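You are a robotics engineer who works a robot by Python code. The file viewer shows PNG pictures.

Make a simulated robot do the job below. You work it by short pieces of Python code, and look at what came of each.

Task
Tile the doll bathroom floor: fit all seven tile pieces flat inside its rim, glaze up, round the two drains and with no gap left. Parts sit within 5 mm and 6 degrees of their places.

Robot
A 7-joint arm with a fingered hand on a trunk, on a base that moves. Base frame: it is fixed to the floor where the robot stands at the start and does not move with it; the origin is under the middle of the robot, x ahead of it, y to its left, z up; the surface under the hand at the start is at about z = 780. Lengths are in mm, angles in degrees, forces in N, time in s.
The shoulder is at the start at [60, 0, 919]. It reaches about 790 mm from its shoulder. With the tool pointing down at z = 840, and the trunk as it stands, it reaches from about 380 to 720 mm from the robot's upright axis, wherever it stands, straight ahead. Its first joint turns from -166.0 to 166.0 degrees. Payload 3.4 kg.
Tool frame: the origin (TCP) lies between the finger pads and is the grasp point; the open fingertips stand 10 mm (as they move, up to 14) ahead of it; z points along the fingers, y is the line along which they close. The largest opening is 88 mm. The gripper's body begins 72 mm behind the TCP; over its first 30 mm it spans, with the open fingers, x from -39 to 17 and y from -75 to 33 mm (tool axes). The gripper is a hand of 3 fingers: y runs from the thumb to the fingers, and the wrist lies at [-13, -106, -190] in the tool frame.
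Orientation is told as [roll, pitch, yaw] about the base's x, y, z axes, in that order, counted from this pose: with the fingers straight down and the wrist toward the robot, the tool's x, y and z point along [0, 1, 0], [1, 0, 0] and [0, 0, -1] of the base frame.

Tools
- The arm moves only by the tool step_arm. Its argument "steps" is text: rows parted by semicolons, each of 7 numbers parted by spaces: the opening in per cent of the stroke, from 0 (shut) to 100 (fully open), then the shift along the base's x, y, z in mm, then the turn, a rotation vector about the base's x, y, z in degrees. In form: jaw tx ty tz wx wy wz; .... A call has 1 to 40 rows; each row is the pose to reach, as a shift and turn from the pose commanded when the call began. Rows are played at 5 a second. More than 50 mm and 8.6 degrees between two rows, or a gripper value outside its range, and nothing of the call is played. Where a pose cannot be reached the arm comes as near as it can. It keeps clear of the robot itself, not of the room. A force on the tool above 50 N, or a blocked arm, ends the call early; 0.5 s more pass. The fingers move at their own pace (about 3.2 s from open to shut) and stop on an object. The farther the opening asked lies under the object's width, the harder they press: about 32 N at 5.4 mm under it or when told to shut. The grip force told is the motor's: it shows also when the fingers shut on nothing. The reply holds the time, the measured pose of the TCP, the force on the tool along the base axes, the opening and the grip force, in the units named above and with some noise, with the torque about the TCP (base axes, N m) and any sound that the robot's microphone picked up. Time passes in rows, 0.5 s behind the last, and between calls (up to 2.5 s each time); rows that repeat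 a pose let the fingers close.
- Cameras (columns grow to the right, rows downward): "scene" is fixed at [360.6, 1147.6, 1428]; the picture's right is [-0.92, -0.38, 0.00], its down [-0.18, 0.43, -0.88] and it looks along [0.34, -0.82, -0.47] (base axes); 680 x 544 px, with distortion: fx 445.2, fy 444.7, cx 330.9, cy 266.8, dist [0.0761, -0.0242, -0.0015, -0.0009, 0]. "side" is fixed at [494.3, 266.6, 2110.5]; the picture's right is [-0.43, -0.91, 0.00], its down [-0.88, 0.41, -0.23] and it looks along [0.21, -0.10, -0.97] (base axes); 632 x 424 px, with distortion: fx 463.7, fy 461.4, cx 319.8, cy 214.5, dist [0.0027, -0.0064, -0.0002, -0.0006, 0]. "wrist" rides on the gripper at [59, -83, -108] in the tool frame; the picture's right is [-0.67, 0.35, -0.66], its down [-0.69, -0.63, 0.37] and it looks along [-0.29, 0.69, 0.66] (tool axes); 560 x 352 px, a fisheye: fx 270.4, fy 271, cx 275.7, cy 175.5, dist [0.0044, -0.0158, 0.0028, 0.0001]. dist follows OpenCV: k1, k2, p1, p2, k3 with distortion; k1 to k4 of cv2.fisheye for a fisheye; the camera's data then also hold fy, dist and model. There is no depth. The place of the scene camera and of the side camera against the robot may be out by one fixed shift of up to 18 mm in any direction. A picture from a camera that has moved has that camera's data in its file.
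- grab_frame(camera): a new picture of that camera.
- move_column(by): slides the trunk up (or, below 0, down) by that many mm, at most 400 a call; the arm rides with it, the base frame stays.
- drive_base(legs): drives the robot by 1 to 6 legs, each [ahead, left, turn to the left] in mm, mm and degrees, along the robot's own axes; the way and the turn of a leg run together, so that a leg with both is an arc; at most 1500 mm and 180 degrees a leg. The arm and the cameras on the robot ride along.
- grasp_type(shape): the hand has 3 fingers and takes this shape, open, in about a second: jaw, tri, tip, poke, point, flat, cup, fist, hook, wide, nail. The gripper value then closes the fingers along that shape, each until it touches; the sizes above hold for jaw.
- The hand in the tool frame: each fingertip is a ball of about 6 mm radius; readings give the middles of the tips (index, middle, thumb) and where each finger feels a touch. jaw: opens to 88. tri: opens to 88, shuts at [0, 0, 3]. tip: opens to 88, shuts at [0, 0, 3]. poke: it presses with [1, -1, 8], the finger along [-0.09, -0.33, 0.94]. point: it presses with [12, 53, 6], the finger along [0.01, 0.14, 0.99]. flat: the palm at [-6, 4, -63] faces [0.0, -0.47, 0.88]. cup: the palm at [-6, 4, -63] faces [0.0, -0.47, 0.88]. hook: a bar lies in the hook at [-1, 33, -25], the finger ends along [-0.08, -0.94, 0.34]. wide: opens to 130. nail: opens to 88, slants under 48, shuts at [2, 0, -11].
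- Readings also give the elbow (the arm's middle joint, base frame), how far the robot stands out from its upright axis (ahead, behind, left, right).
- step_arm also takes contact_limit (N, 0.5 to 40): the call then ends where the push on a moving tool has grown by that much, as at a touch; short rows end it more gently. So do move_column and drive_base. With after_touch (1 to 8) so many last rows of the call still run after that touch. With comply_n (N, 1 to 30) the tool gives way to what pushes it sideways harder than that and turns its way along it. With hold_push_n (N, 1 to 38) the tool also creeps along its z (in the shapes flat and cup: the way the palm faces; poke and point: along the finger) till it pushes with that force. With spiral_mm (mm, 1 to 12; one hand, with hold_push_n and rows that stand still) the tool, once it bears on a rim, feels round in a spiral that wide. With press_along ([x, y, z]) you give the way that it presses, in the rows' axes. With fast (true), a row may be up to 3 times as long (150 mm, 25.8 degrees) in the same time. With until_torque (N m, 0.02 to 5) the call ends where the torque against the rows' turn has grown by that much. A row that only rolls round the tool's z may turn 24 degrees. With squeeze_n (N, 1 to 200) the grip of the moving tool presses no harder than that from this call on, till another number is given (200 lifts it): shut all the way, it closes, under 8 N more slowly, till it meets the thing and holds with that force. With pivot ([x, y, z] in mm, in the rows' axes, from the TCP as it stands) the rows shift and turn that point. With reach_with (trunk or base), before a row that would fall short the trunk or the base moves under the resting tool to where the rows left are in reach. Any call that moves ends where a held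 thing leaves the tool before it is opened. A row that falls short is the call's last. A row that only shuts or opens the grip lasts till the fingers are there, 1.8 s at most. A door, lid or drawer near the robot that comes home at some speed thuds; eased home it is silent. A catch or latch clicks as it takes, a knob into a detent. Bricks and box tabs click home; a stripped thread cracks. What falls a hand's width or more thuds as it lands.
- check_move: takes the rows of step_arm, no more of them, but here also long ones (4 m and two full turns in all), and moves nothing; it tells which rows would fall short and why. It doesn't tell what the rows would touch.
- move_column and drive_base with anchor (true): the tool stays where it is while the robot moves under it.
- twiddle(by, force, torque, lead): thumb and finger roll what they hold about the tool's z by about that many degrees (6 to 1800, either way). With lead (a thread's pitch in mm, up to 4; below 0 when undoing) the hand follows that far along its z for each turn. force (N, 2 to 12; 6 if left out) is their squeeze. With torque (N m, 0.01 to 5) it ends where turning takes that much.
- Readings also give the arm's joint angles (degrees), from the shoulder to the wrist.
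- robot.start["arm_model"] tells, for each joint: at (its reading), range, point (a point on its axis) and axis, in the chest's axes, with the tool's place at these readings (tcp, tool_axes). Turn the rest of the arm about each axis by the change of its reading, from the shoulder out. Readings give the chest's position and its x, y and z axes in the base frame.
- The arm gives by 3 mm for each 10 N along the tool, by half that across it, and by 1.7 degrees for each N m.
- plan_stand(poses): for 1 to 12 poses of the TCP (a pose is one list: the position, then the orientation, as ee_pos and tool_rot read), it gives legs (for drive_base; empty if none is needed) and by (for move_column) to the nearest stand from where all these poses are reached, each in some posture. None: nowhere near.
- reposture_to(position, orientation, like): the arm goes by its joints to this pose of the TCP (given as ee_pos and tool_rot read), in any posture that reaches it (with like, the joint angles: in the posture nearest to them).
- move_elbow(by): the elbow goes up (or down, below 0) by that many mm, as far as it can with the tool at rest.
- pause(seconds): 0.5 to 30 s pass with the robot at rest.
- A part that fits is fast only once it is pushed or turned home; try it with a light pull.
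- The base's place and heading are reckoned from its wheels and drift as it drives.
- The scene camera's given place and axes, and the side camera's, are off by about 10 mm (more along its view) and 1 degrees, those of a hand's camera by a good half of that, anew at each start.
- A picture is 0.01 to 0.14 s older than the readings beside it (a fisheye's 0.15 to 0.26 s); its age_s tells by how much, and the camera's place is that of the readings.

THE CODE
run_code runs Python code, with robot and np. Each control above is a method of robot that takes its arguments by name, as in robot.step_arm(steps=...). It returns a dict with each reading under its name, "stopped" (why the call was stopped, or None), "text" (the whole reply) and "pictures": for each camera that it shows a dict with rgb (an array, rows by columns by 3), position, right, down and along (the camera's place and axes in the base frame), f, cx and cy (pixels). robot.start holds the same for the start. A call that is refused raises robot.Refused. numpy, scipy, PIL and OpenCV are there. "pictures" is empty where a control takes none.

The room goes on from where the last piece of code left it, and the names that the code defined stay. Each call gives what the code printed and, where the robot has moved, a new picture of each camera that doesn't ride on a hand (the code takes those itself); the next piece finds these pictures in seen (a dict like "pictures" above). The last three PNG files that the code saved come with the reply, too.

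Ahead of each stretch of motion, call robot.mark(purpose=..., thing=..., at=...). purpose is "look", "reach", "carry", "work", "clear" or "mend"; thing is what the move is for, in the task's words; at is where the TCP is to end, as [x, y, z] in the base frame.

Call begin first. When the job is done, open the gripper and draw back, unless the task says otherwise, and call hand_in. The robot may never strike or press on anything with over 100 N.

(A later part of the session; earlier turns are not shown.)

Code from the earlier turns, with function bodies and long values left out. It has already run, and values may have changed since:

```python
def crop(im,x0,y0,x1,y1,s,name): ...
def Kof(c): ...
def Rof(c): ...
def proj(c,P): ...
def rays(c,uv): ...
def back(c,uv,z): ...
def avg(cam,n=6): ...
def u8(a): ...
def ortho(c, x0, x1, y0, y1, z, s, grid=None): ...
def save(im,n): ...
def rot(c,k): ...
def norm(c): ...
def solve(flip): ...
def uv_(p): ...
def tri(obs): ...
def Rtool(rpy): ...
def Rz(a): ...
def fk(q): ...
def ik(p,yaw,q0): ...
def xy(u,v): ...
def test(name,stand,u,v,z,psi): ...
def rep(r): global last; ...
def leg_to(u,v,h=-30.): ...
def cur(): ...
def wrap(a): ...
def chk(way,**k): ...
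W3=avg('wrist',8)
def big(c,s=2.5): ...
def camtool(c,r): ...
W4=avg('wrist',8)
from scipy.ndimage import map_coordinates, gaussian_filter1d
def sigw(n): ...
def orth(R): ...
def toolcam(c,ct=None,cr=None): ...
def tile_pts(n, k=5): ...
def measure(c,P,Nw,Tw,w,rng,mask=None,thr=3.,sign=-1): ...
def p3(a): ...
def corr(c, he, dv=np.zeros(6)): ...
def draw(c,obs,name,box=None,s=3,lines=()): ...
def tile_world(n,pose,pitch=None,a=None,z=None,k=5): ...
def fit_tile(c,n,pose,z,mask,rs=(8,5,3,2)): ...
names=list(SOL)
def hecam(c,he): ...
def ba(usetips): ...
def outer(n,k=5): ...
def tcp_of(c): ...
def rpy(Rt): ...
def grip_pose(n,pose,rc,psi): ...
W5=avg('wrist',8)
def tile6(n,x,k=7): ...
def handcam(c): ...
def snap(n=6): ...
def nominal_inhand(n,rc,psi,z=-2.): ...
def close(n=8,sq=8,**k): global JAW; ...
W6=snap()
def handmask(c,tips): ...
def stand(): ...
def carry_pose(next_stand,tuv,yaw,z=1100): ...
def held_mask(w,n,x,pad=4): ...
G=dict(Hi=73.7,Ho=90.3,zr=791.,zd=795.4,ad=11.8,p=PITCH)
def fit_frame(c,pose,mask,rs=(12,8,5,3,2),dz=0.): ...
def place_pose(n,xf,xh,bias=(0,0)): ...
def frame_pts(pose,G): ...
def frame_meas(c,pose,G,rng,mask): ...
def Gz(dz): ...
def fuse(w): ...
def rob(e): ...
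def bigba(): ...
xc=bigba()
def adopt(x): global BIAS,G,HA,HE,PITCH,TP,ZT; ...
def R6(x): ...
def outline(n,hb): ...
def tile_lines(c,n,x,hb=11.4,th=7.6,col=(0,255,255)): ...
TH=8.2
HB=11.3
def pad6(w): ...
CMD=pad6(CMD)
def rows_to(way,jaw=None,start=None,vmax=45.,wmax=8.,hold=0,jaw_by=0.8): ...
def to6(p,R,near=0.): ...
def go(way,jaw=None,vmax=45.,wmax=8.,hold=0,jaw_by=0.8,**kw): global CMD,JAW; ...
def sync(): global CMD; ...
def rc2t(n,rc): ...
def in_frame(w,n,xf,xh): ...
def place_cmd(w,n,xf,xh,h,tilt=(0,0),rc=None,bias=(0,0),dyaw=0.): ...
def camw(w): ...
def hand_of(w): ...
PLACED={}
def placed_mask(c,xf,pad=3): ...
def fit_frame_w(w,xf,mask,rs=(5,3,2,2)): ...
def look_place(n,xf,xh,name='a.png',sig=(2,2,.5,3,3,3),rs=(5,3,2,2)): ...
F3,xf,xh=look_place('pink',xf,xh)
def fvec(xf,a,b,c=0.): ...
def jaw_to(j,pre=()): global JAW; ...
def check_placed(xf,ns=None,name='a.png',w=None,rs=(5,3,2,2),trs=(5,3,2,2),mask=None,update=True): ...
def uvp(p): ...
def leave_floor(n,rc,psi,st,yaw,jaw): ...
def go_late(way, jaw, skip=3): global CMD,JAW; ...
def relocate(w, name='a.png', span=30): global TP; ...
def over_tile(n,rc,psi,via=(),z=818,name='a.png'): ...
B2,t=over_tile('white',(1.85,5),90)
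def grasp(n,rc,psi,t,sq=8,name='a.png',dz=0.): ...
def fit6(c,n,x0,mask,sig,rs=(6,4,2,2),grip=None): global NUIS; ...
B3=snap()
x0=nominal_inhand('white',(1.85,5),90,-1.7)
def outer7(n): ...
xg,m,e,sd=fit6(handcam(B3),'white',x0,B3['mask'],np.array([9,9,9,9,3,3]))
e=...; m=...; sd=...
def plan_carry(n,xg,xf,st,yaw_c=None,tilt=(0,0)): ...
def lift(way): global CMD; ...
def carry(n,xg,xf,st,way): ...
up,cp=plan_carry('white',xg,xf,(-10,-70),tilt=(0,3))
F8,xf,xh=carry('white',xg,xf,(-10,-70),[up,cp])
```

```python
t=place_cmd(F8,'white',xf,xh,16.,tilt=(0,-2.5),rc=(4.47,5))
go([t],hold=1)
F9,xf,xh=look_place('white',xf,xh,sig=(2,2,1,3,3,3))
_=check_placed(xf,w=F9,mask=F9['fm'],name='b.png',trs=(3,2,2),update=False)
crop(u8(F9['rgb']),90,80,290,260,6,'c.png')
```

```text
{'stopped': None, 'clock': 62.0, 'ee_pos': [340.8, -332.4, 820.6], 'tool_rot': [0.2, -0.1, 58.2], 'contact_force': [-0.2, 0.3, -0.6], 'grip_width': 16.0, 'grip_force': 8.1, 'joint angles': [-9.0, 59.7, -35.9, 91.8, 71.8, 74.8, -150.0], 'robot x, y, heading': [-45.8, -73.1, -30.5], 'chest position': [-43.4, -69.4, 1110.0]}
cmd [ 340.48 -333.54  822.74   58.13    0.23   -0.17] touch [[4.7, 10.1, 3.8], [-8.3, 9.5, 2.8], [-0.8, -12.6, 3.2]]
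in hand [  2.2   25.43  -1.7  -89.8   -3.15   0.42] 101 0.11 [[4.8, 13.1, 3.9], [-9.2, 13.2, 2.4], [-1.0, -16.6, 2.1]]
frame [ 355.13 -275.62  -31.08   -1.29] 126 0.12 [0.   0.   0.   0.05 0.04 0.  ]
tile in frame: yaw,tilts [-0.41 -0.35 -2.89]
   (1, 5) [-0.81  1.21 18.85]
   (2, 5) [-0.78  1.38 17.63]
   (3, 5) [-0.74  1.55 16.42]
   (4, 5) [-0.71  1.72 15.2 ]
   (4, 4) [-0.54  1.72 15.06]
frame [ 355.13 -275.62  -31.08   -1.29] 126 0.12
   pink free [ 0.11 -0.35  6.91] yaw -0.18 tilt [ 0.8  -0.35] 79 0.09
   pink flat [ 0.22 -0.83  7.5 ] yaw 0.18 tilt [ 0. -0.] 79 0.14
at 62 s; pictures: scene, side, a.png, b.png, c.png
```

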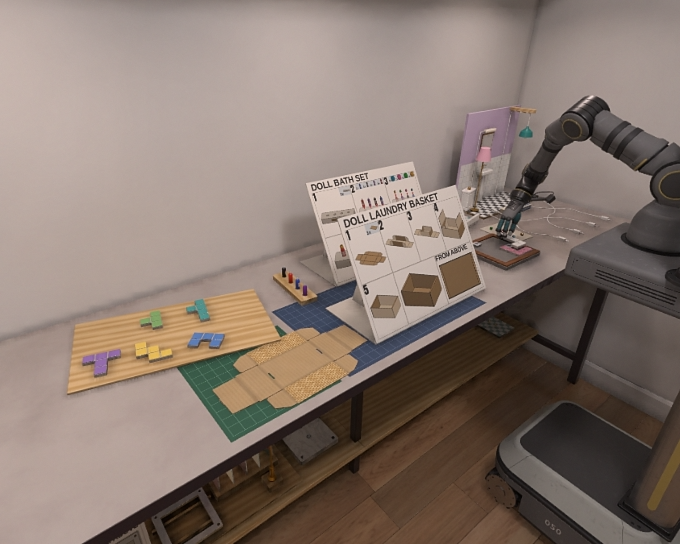

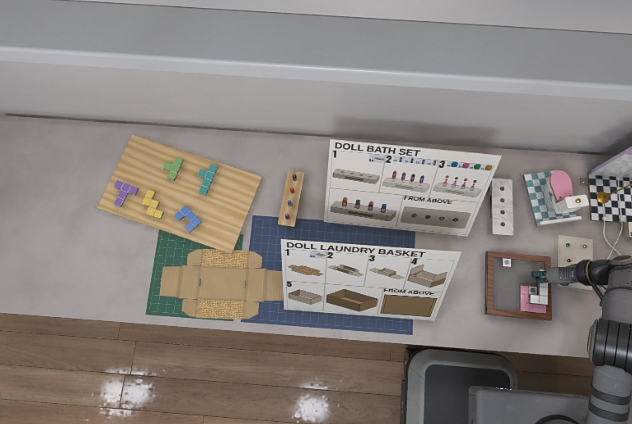

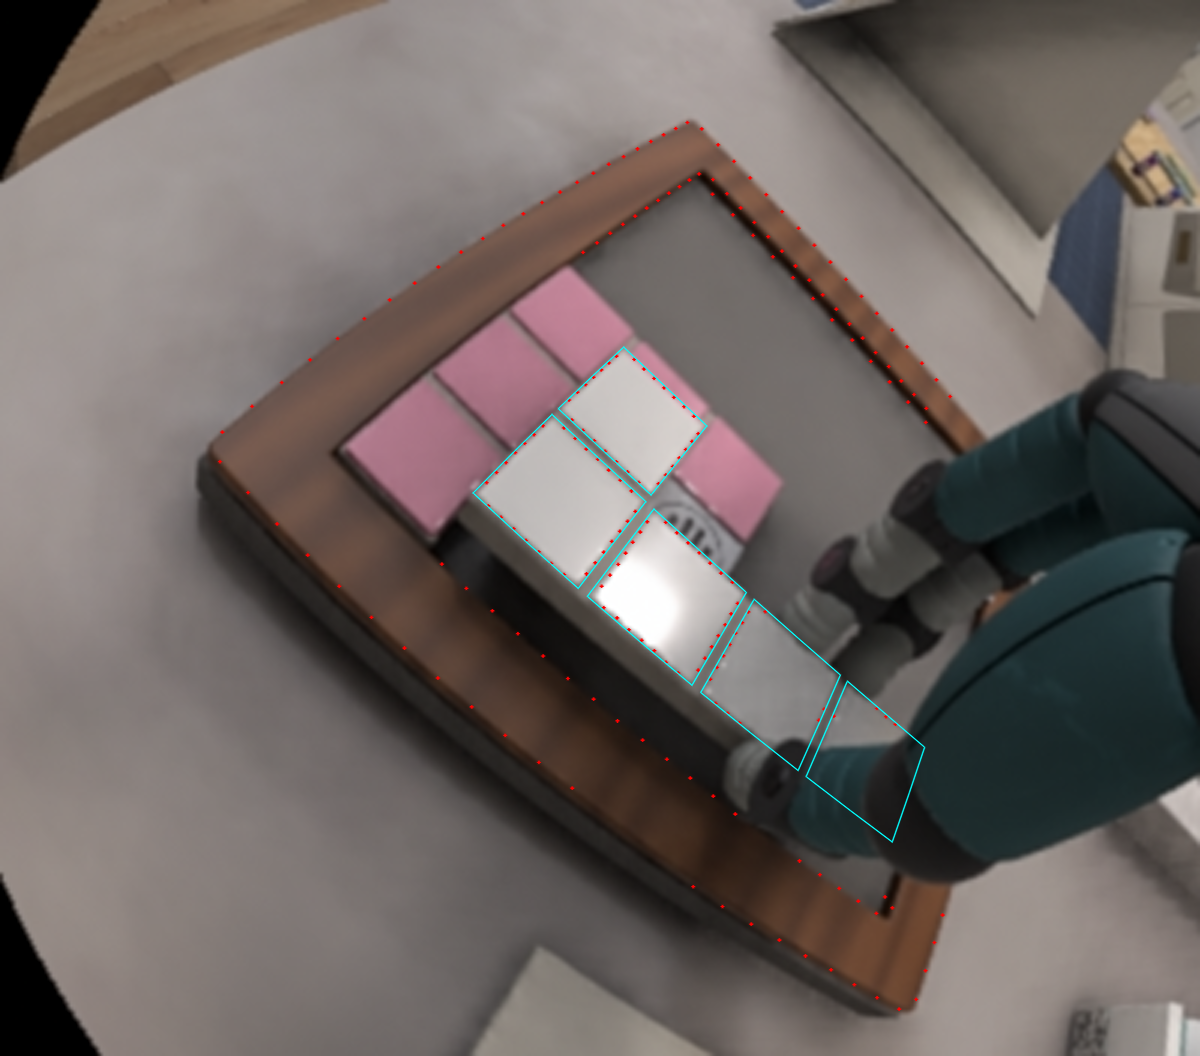

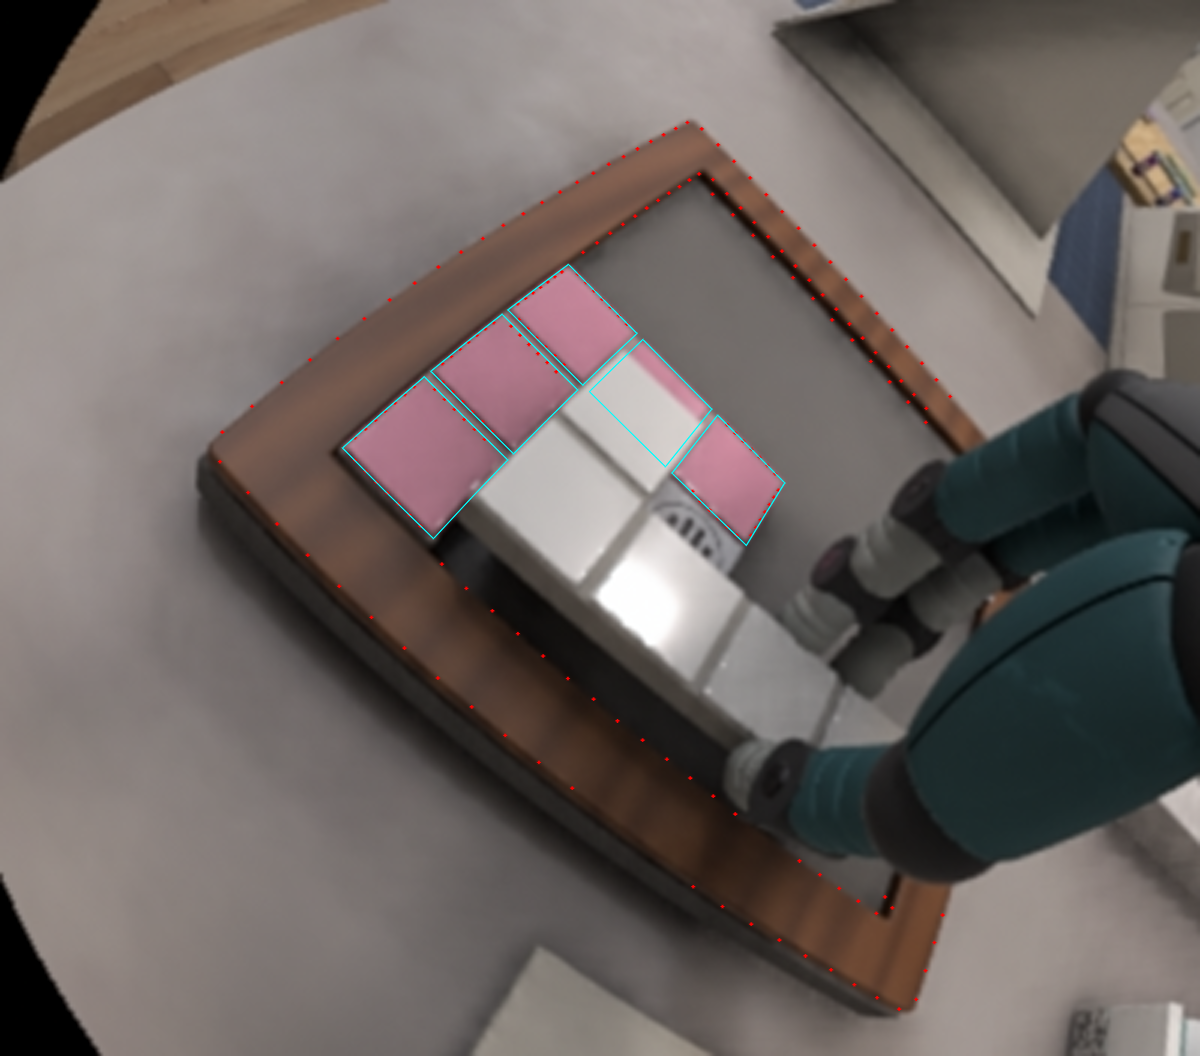

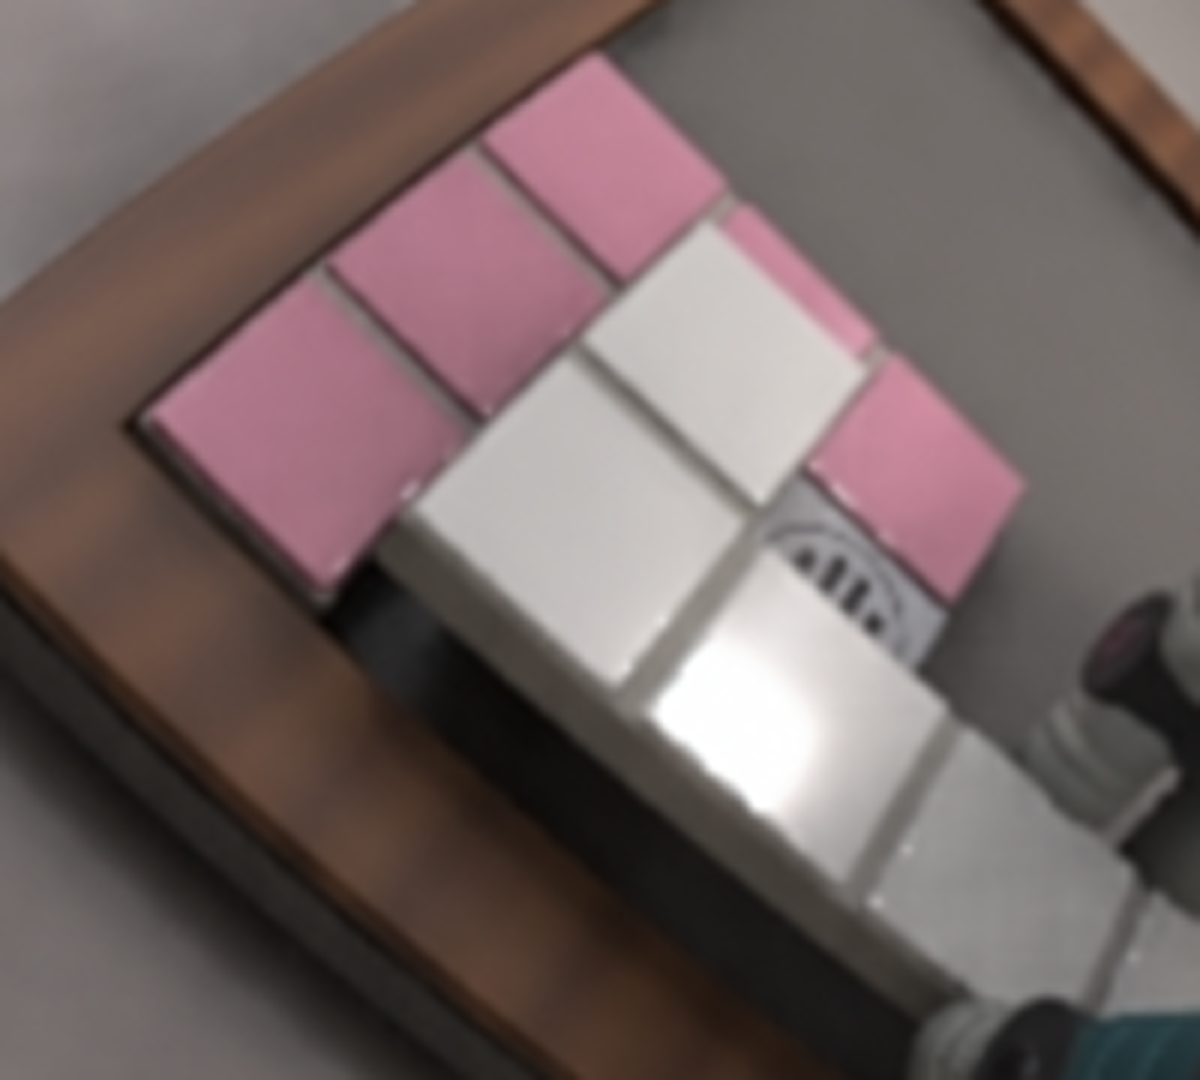

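```python
PLACED['pink']=np.array([.15,-.55,0.])
TH=7.6
kw=dict(tilt=(0,-2.5),rc=(4.47,5))
t=place_cmd(F9,'white',xf,xh,9.2,bias=(.1,-.6),**kw)
go([t],vmax=3,hold=1)
F10,xf,xh=look_place('white',xf,xh,sig=(2,2,1,3,3,3),rs=(3,2,2))
```

```text
{'stopped': None, 'clock': 63.1, 'ee_pos': [340.2, -334.4, 815.4], 'tool_rot': [0.1, -0.9, 58.8], 'contact_force': [0.2, 0.4, -0.9], 'grip_width': 16.0, 'grip_force': 8.3, 'joint angles': [-7.8, 61.2, -35.2, 90.1, 71.8, 75.4, -150.5], 'robot x, y, heading': [-45.7, -73.1, -30.5], 'chest position': [-43.4, -69.5, 1110.0]}
cmd [ 340.21 -335.7   816.28   58.55    0.71   -0.01] touch [[5.4, 10.0, 3.8], [-9.2, 9.4, 2.9], [-0.7, -13.3, 3.0]]
in hand [  1.93  25.58  -1.39 -89.91  -3.14   0.62] 101 0.1 [[4.8, 13.1, 3.9], [-9.2, 13.2, 2.4], [-1.0, -16.6, 2.1]]
frame [ 354.23 -275.52  -30.95   -0.91] 118 0.09 [ 0.    0.    0.   -0.04  0.09  0.  ]
tile in frame: yaw,tilts [-0.18  0.05 -2.91]
   (1, 5) [ 0.27 -0.56 13.39]
   (2, 5) [ 0.3  -0.49 12.16]
   (3, 5) [ 0.33 -0.41 10.93]
   (4, 5) [ 0.36 -0.33  9.71]
   (4, 4) [ 0.44 -0.33  9.73]
at 63 s; pictures: scene, side, a.png
```

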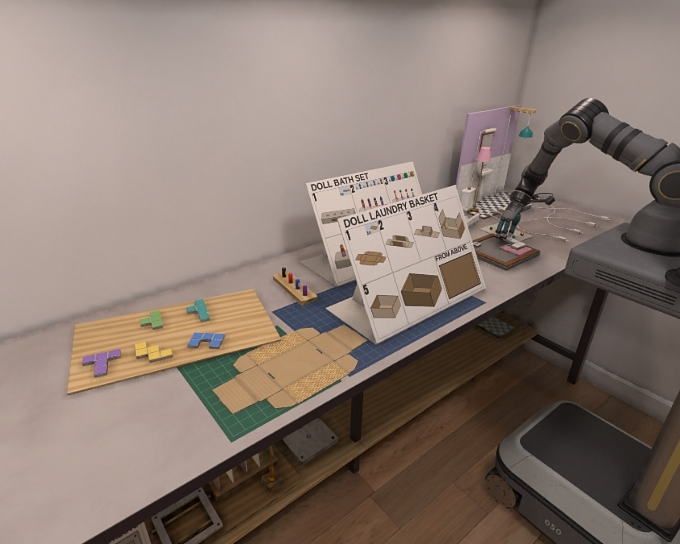

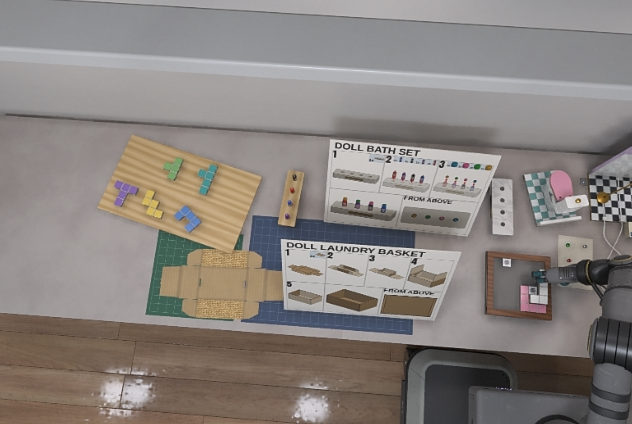

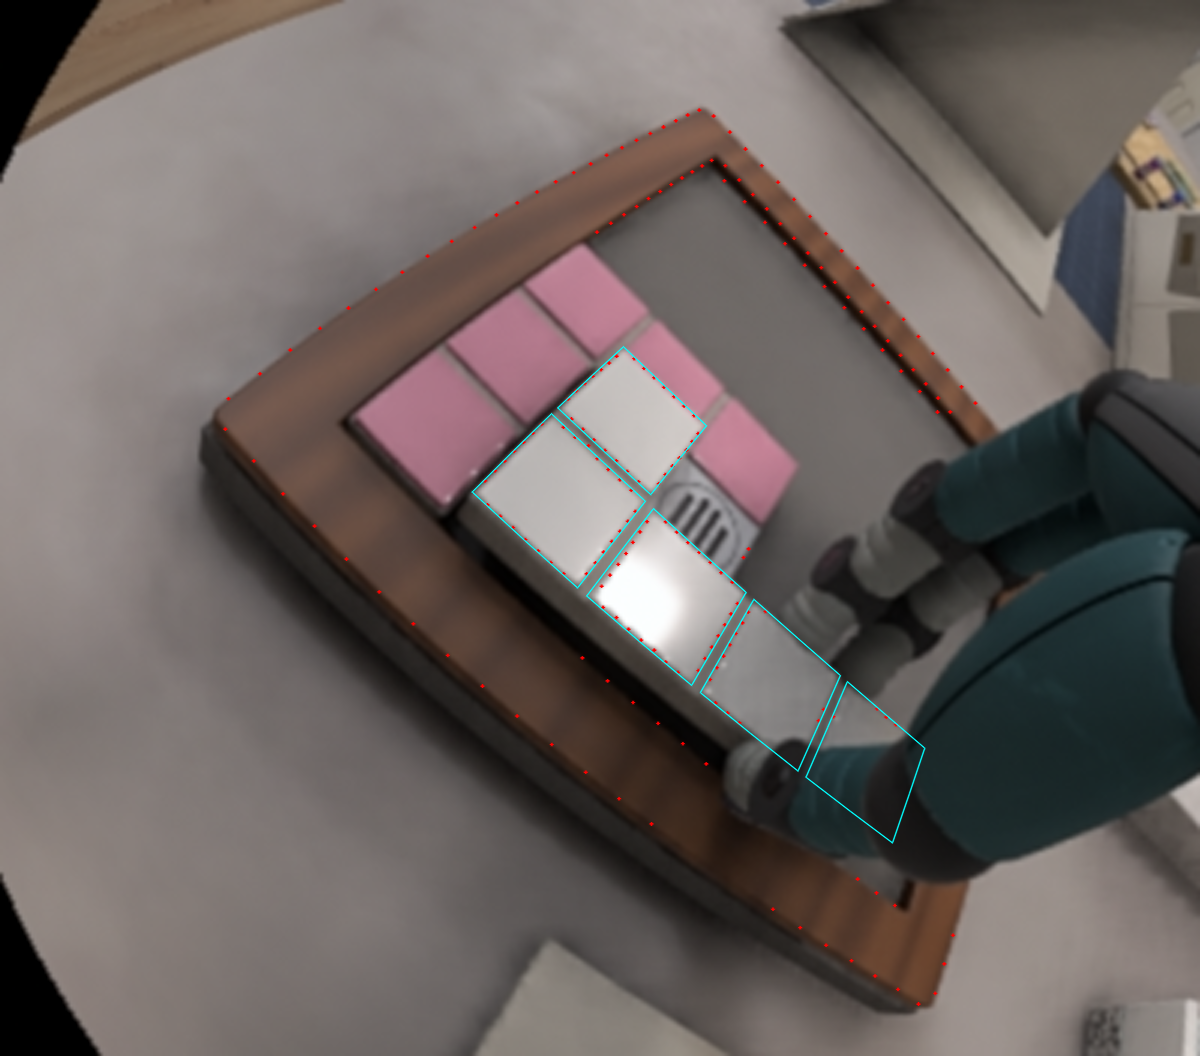

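```python
kw=dict(tilt=(0,-2.8),rc=(4.47,5))
b=place_cmd(F10,'white',xf,xh,5,bias=(.15,-.3),dyaw=.1,**kw); d=place_cmd(F10,'white',xf,xh,.3,bias=(.15,.25),dyaw=.3,**kw)
go([b,d],vmax=2,hold=1,contact_limit=3.)
F11,xf,xh=look_place('white',xf,xh,sig=(2,2,1,3,3,3),rs=(3,2,2))
```

```text
{'stopped': "stopped in row 7: the force on the tool changed by as much as was asked; the commanded pose now lies on the row's line, as far along as the tool got", 'clock': 65.0, 'ee_pos': [341.5, -335.6, 809.9], 'tool_rot': [0.5, -0.3, 59.3], 'contact_force': [-1.0, 0.3, 0.7], 'grip_width': 16.0, 'grip_force': 8.1, 'joint angles': [-7.7, 62.3, -34.8, 89.0, 71.6, 74.9, -150.2], 'robot x, y, heading': [-45.7, -73.1, -30.5], 'chest position': [-43.5, -69.5, 1110.0]}
cmd [ 340.35 -334.95  809.29   58.95    0.71    0.13] touch [[5.0, 10.2, 4.0], [-9.6, 10.1, 2.8], [-1.0, -15.2, 4.2]]
in hand [  1.04  25.33  -0.24 -88.06  -0.91   1.09] 99 0.11 [[4.8, 13.1, 3.9], [-9.5, 13.8, 2.8], [-1.8, -17.1, 3.1]]
frame [ 355.56 -275.71  -30.95    0.44] 113 0.11 [0.   0.   0.   0.02 0.03 0.  ]
tile in frame: yaw,tilts [ 2.21 -0.84 -0.34]
   (1, 5) [1.11 0.06 5.75]
   (2, 5) [ 1.13 -0.87  5.62]
   (3, 5) [ 1.15 -1.8   5.49]
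   (4, 5) [ 1.16 -2.73  5.36]
   (4, 4) [ 0.24 -2.75  5.  ]
at 65 s; pictures: scene, side, a.png
```

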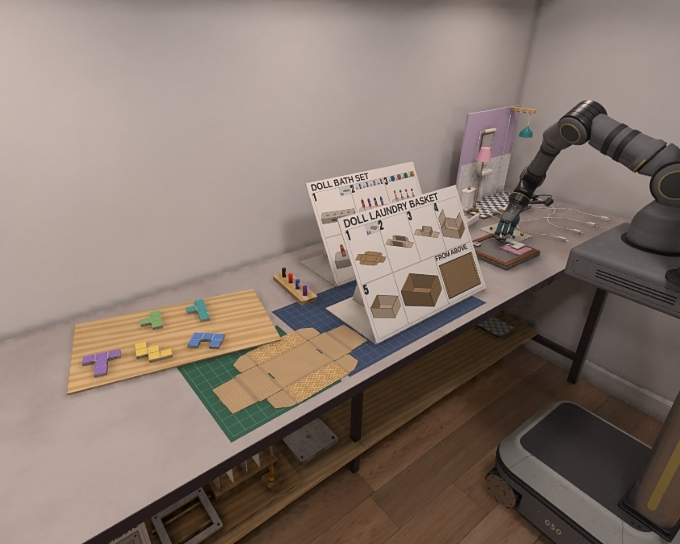

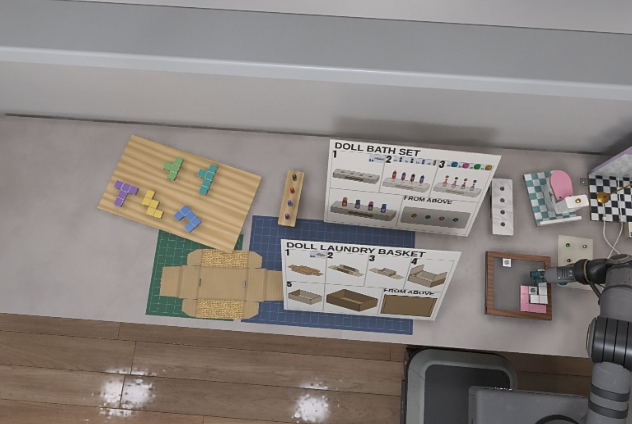

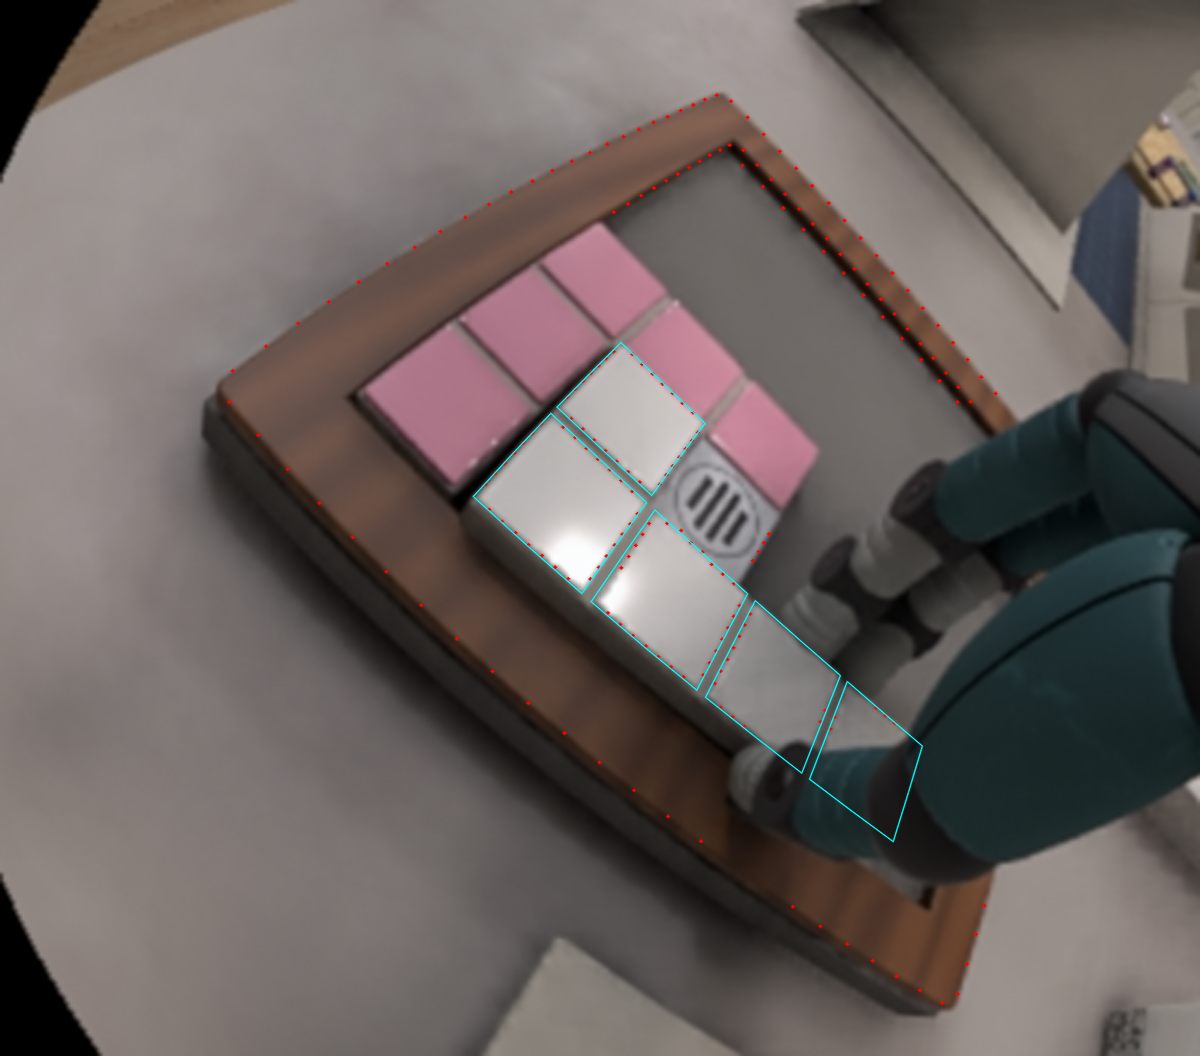

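```python
F11b,xf_,xh_=look_place('white',xf,xh,sig=(2,2,1,3,3,3),rs=(3,2,2)); print(F11b['age_s'])
_=check_placed(xf,w=F11b,mask=F11b['fm'],name='b.png',trs=(3,2,2),update=False)
c=camw(F3); x=F3['xf']
for X in (20,40,60):
    zs=np.arange(3,-8.1,-.5); P=np.c_[np.full(len(zs),X),np.full(len(zs),-G['Hi']),zs]@Rz(x[2]).T+[x[0],x[1],G['zr']+x[3]]; q=proj(c,P)
    print([(z,int(v)) for z,v in zip(zs.tolist(),map_coordinates(F3['rgb'][...,0],[q[:,1],q[:,0]],order=3))])
draw(F11b,[],'a.png',box=(110,90,300,270),s=6,lines=tile_lines(handcam(F11b),'white',xh_,hb=11.5,th=8))
crop(u8(F11b['rgb']),110,90,300,270,6,'b.png')
crop(u8(F8['rgb']),140,105,260,235,8,'c.png')
```

```text
in hand [  0.99  25.34  -0.16 -88.04  -0.88   1.15] 99 0.12 [[4.8, 13.1, 3.9], [-9.5, 13.8, 2.8], [-1.8, -17.1, 3.1]]
frame [ 355.56 -275.73  -30.94    0.44] 113 0.11 [0.   0.   0.   0.02 0.03 0.  ]
tile in frame: yaw,tilts [ 2.21 -0.9  -0.31]
   (1, 5) [1.09 0.02 5.8 ]
   (2, 5) [ 1.1  -0.91  5.69]
   (3, 5) [ 1.12 -1.84  5.57]
   (4, 5) [ 1.14 -2.77  5.45]
   (4, 4) [ 0.21 -2.79  5.07]
0.196
frame [ 355.56 -275.73  -30.94    0.44] 113 0.11
   pink free [-0.02 -0.26  6.81] yaw -0.36 tilt [ 1.01 -0.19] 107 0.09
   pink flat [ 0.12 -0.87  7.5 ] yaw 0.14 tilt [ 0. -0.] 107 0.2
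[(3.0, 110), (2.5, 109), (2.0, 109), (1.5, 106), (1.0, 100), (0.5, 88), (0.0, 71), (-0.5, 55), (-1.0, 44), (-1.5, 38), (-2.0, 36), (-2.5, 37), (-3.0, 42), (-3.5, 51), (-4.0, 60), (-4.5, 69), (-5.0, 75), (-5.5, 77), (-6.0, 77), (-6.5, 78), (-7.0, 78), (-7.5, 79), (-8.0, 81)]
[(3.0, 97), (2.5, 96), (2.0, 96), (1.5, 95), (1.0, 90), (0.5, 80), (0.0, 66), (-0.5, 51), (-1.0, 40), (-1.5, 35), (-2.0, 33), (-2.5, 34), (-3.0, 40), (-3.5, 51), (-4.0, 63), (-4.5, 73), (-5.0, 79), (-5.5, 81), (-6.0, 82), (-6.5, 83), (-7.0, 83), (-7.5, 84), (-8.0, 85)]
[(3.0, 90), (2.5, 91), (2.0, 92), (1.5, 92), (1.0, 87), (0.5, 76), (0.0, 62), (-0.5, 50), (-1.0, 41), (-1.5, 38), (-2.0, 37), (-2.5, 39), (-3.0, 44), (-3.5, 52), (-4.0, 62), (-4.5, 70), (-5.0, 76), (-5.5, 78), (-6.0, 79), (-6.5, 80), (-7.0, 81), (-7.5, 82), (-8.0, 83)]
at 65 s; pictures: a.png, b.png, c.png
```

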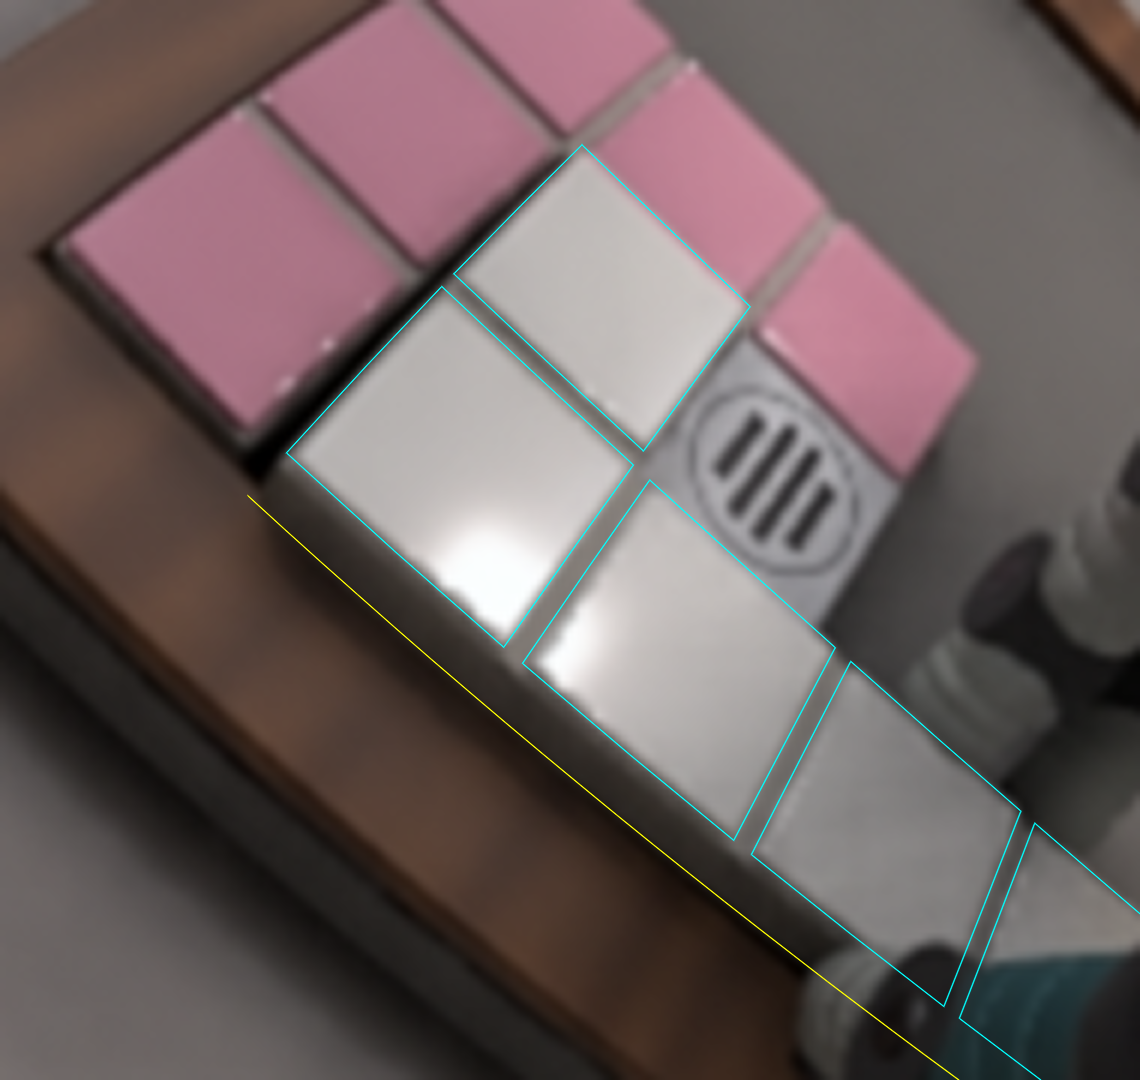

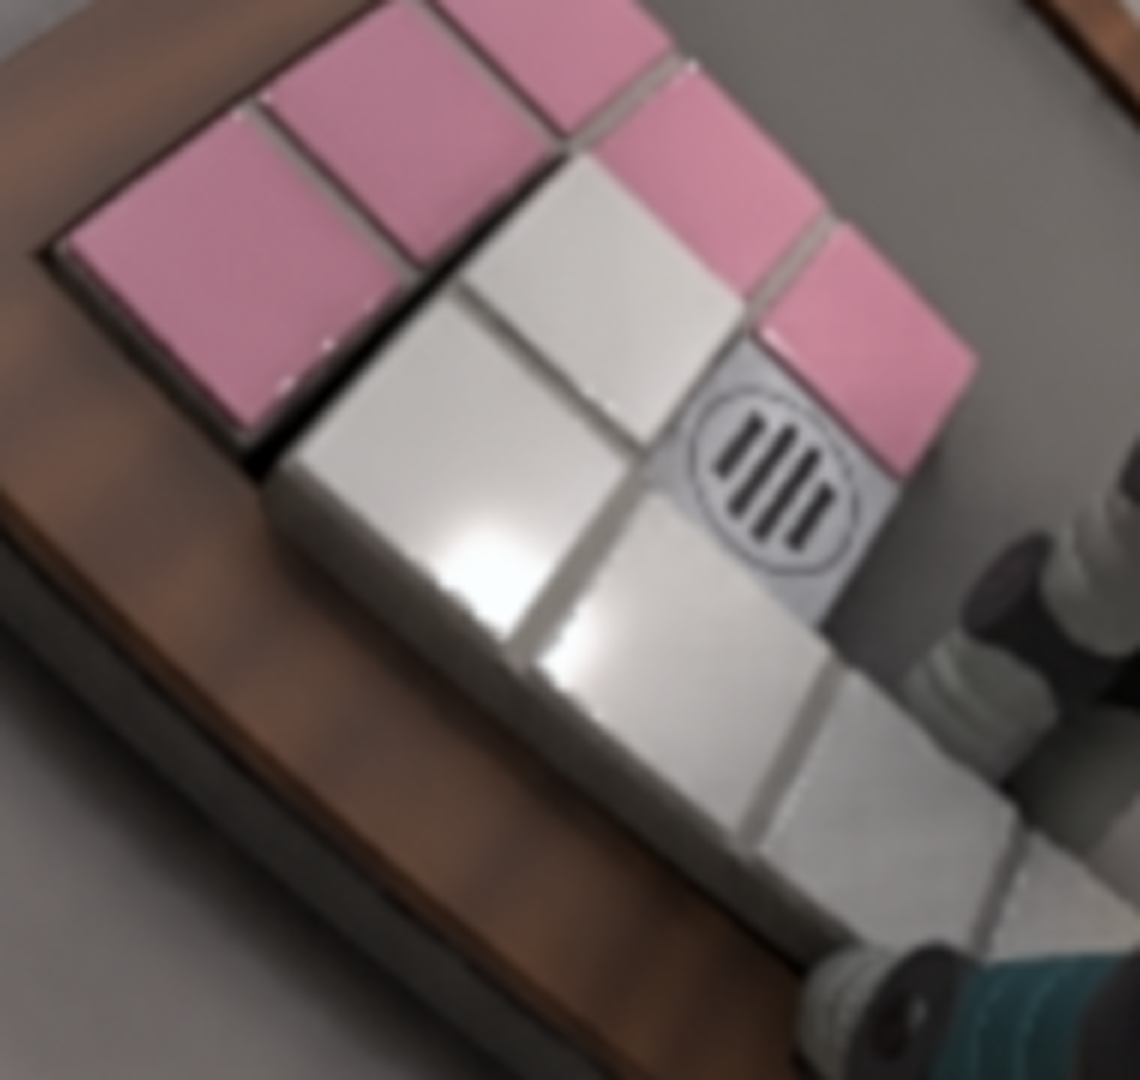

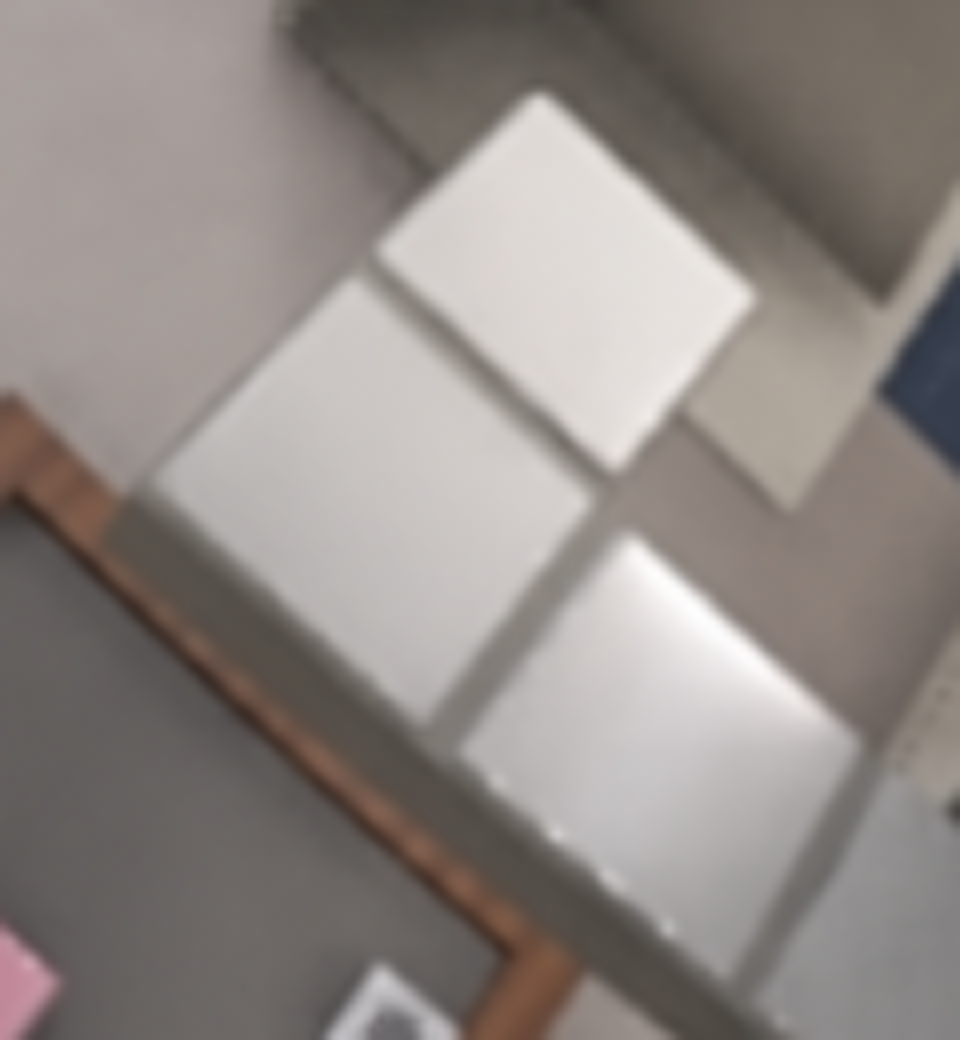

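```python
xf,xh=xf_,xh_
a=place_cmd(F11b,'white',xf,xh,6.1,tilt=(-.9,-.6),rc=(1.85,5),bias=(.25,.35),dyaw=0)
go([a],vmax=1.5,wmax=1.2,hold=1)
F12,xf,xh=look_place('white',xf,xh,sig=(2,2,1,3,3,3),rs=(3,2,2))
```

```text
{'stopped': None, 'clock': 66.1, 'ee_pos': [339.4, -333.7, 809.6], 'tool_rot': [0.2, -0.5, 57.1], 'contact_force': [-0.1, -0.1, -0.9], 'grip_width': 16.0, 'grip_force': 8.0, 'joint angles': [-7.7, 61.3, -34.6, 91.1, 72.8, 73.8, -150.3], 'robot x, y, heading': [-45.7, -73.1, -30.5], 'chest position': [-43.4, -69.5, 1109.9]}
cmd [ 340.22 -333.67  809.7    56.74    0.55   -0.17] touch [[5.4, 10.5, 3.6], [-10.3, 10.6, 2.3], [-0.9, -13.3, 3.0]]
in hand [  1.1   25.24  -0.61 -87.97  -1.66   0.99] 100 0.09 [[4.8, 13.1, 3.9], [-9.5, 13.8, 2.8], [-0.8, -17.6, 3.3]]
frame [ 354.95 -274.41  -31.14    0.99] 112 0.09 [0.   0.   0.   0.07 0.03 0.  ]
tile in frame: yaw,tilts [ 0.35 -0.5  -1.42]
   (1, 5) [-0.4  -0.72  6.23]
   (2, 5) [-0.4  -0.87  5.63]
   (3, 5) [-0.39 -1.02  5.04]
   (4, 5) [-0.38 -1.17  4.44]
   (4, 4) [-0.53 -1.18  4.22]
at 66 s; pictures: scene, side, a.png
```

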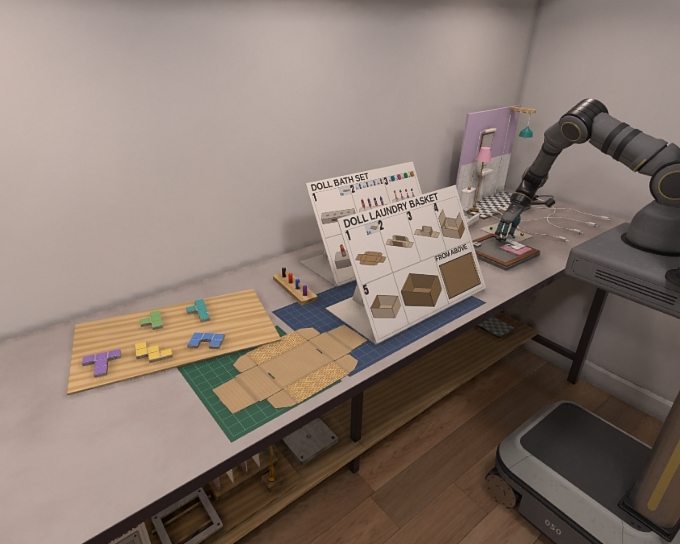

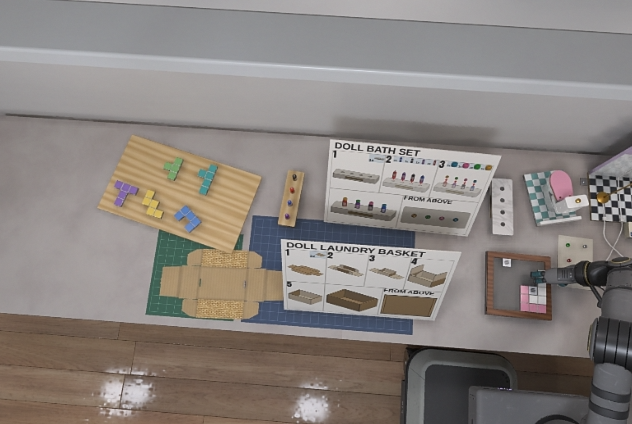

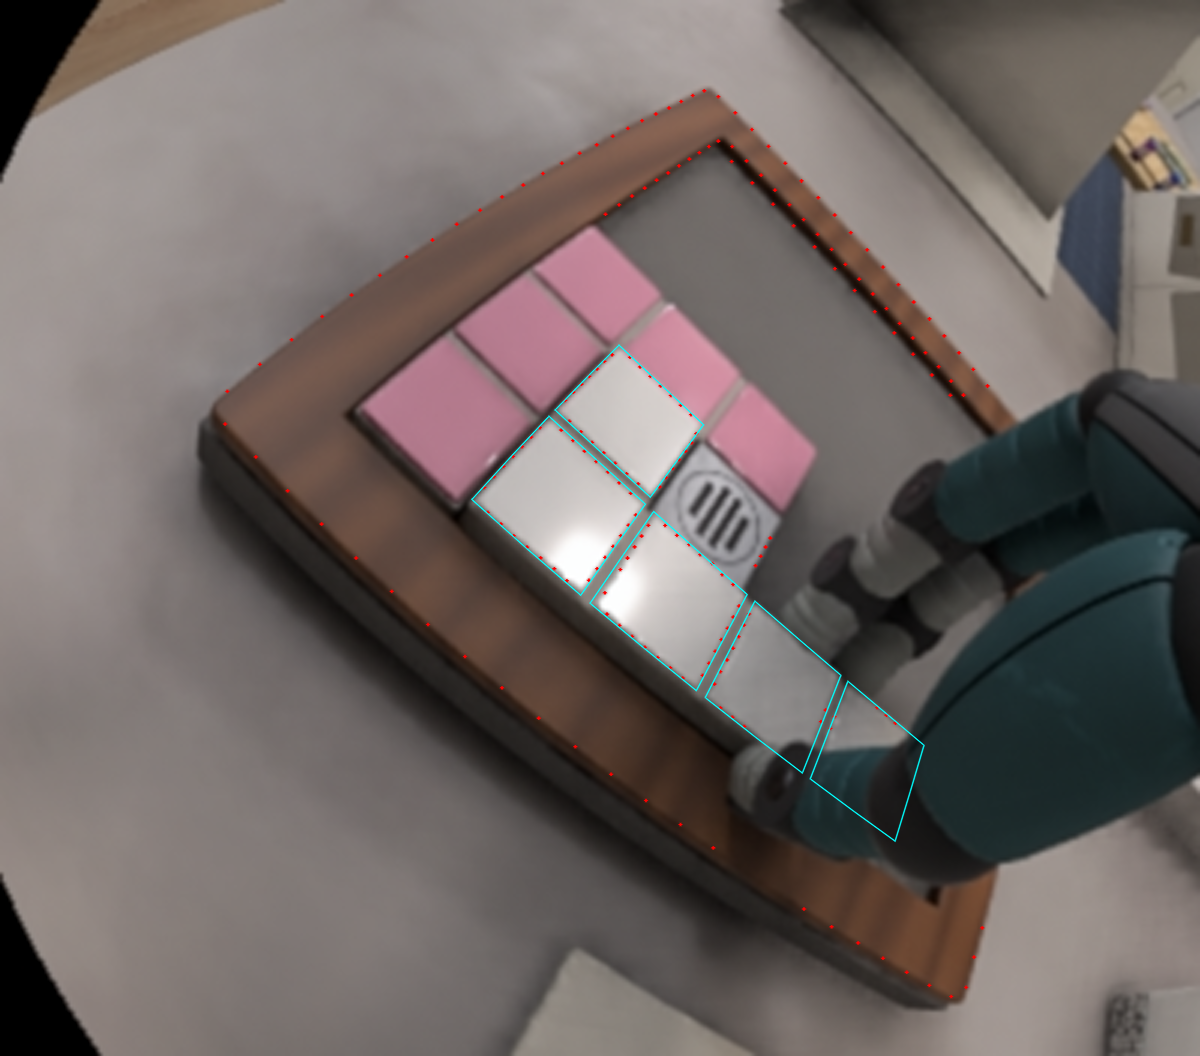

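```python
a=place_cmd(F12,'white',xf,xh,5.7,tilt=(-.5,-1.6),rc=(1.85,5),bias=(.0,.4),dyaw=.2)
b=place_cmd(F12,'white',xf,xh,5.2,tilt=(-.5,-3.),rc=(1.85,5),bias=(.0,.4),dyaw=.2)
go([a,b],vmax=1.,wmax=1.,hold=1)
F13,xf,xh=look_place('white',xf,xh,sig=(2,2,1,3,3,3),rs=(3,2,2))
```

```text
{'stopped': None, 'clock': 67.4, 'ee_pos': [342.3, -333.4, 809.2], 'tool_rot': [-1.5, -0.8, 57.0], 'contact_force': [-0.8, -1.5, 1.6], 'grip_width': 16.1, 'grip_force': 8.1, 'joint angles': [-7.6, 60.5, -34.1, 92.6, 74.1, 72.5, -152.3], 'robot x, y, heading': [-45.8, -73.1, -30.5], 'chest position': [-43.6, -69.5, 1110.0]}
cmd [ 341.03 -332.71  809.24   56.61   -0.26   -1.53] touch [[4.9, 9.1, 4.0], [-9.3, 10.2, 3.6], [-0.9, -14.5, 2.5]]
in hand [  0.77  25.47  -0.63 -87.68  -1.76   0.96] 96 0.09 [[4.8, 13.1, 3.9], [-9.5, 13.8, 2.8], [-0.8, -17.6, 3.3]]
frame [ 354.58 -275.42  -30.75    0.72] 112 0.12 [0.   0.   0.   0.09 0.16 0.  ]
tile in frame: yaw,tilts [-0.03 -0.36 -3.06]
   (1, 5) [0.43 0.89 6.82]
   (2, 5) [0.46 0.9  5.53]
   (3, 5) [0.5  0.91 4.24]
   (4, 5) [0.53 0.91 2.95]
   (4, 4) [0.55 0.91 2.8 ]
at 67 s; pictures: scene, side, a.png
```

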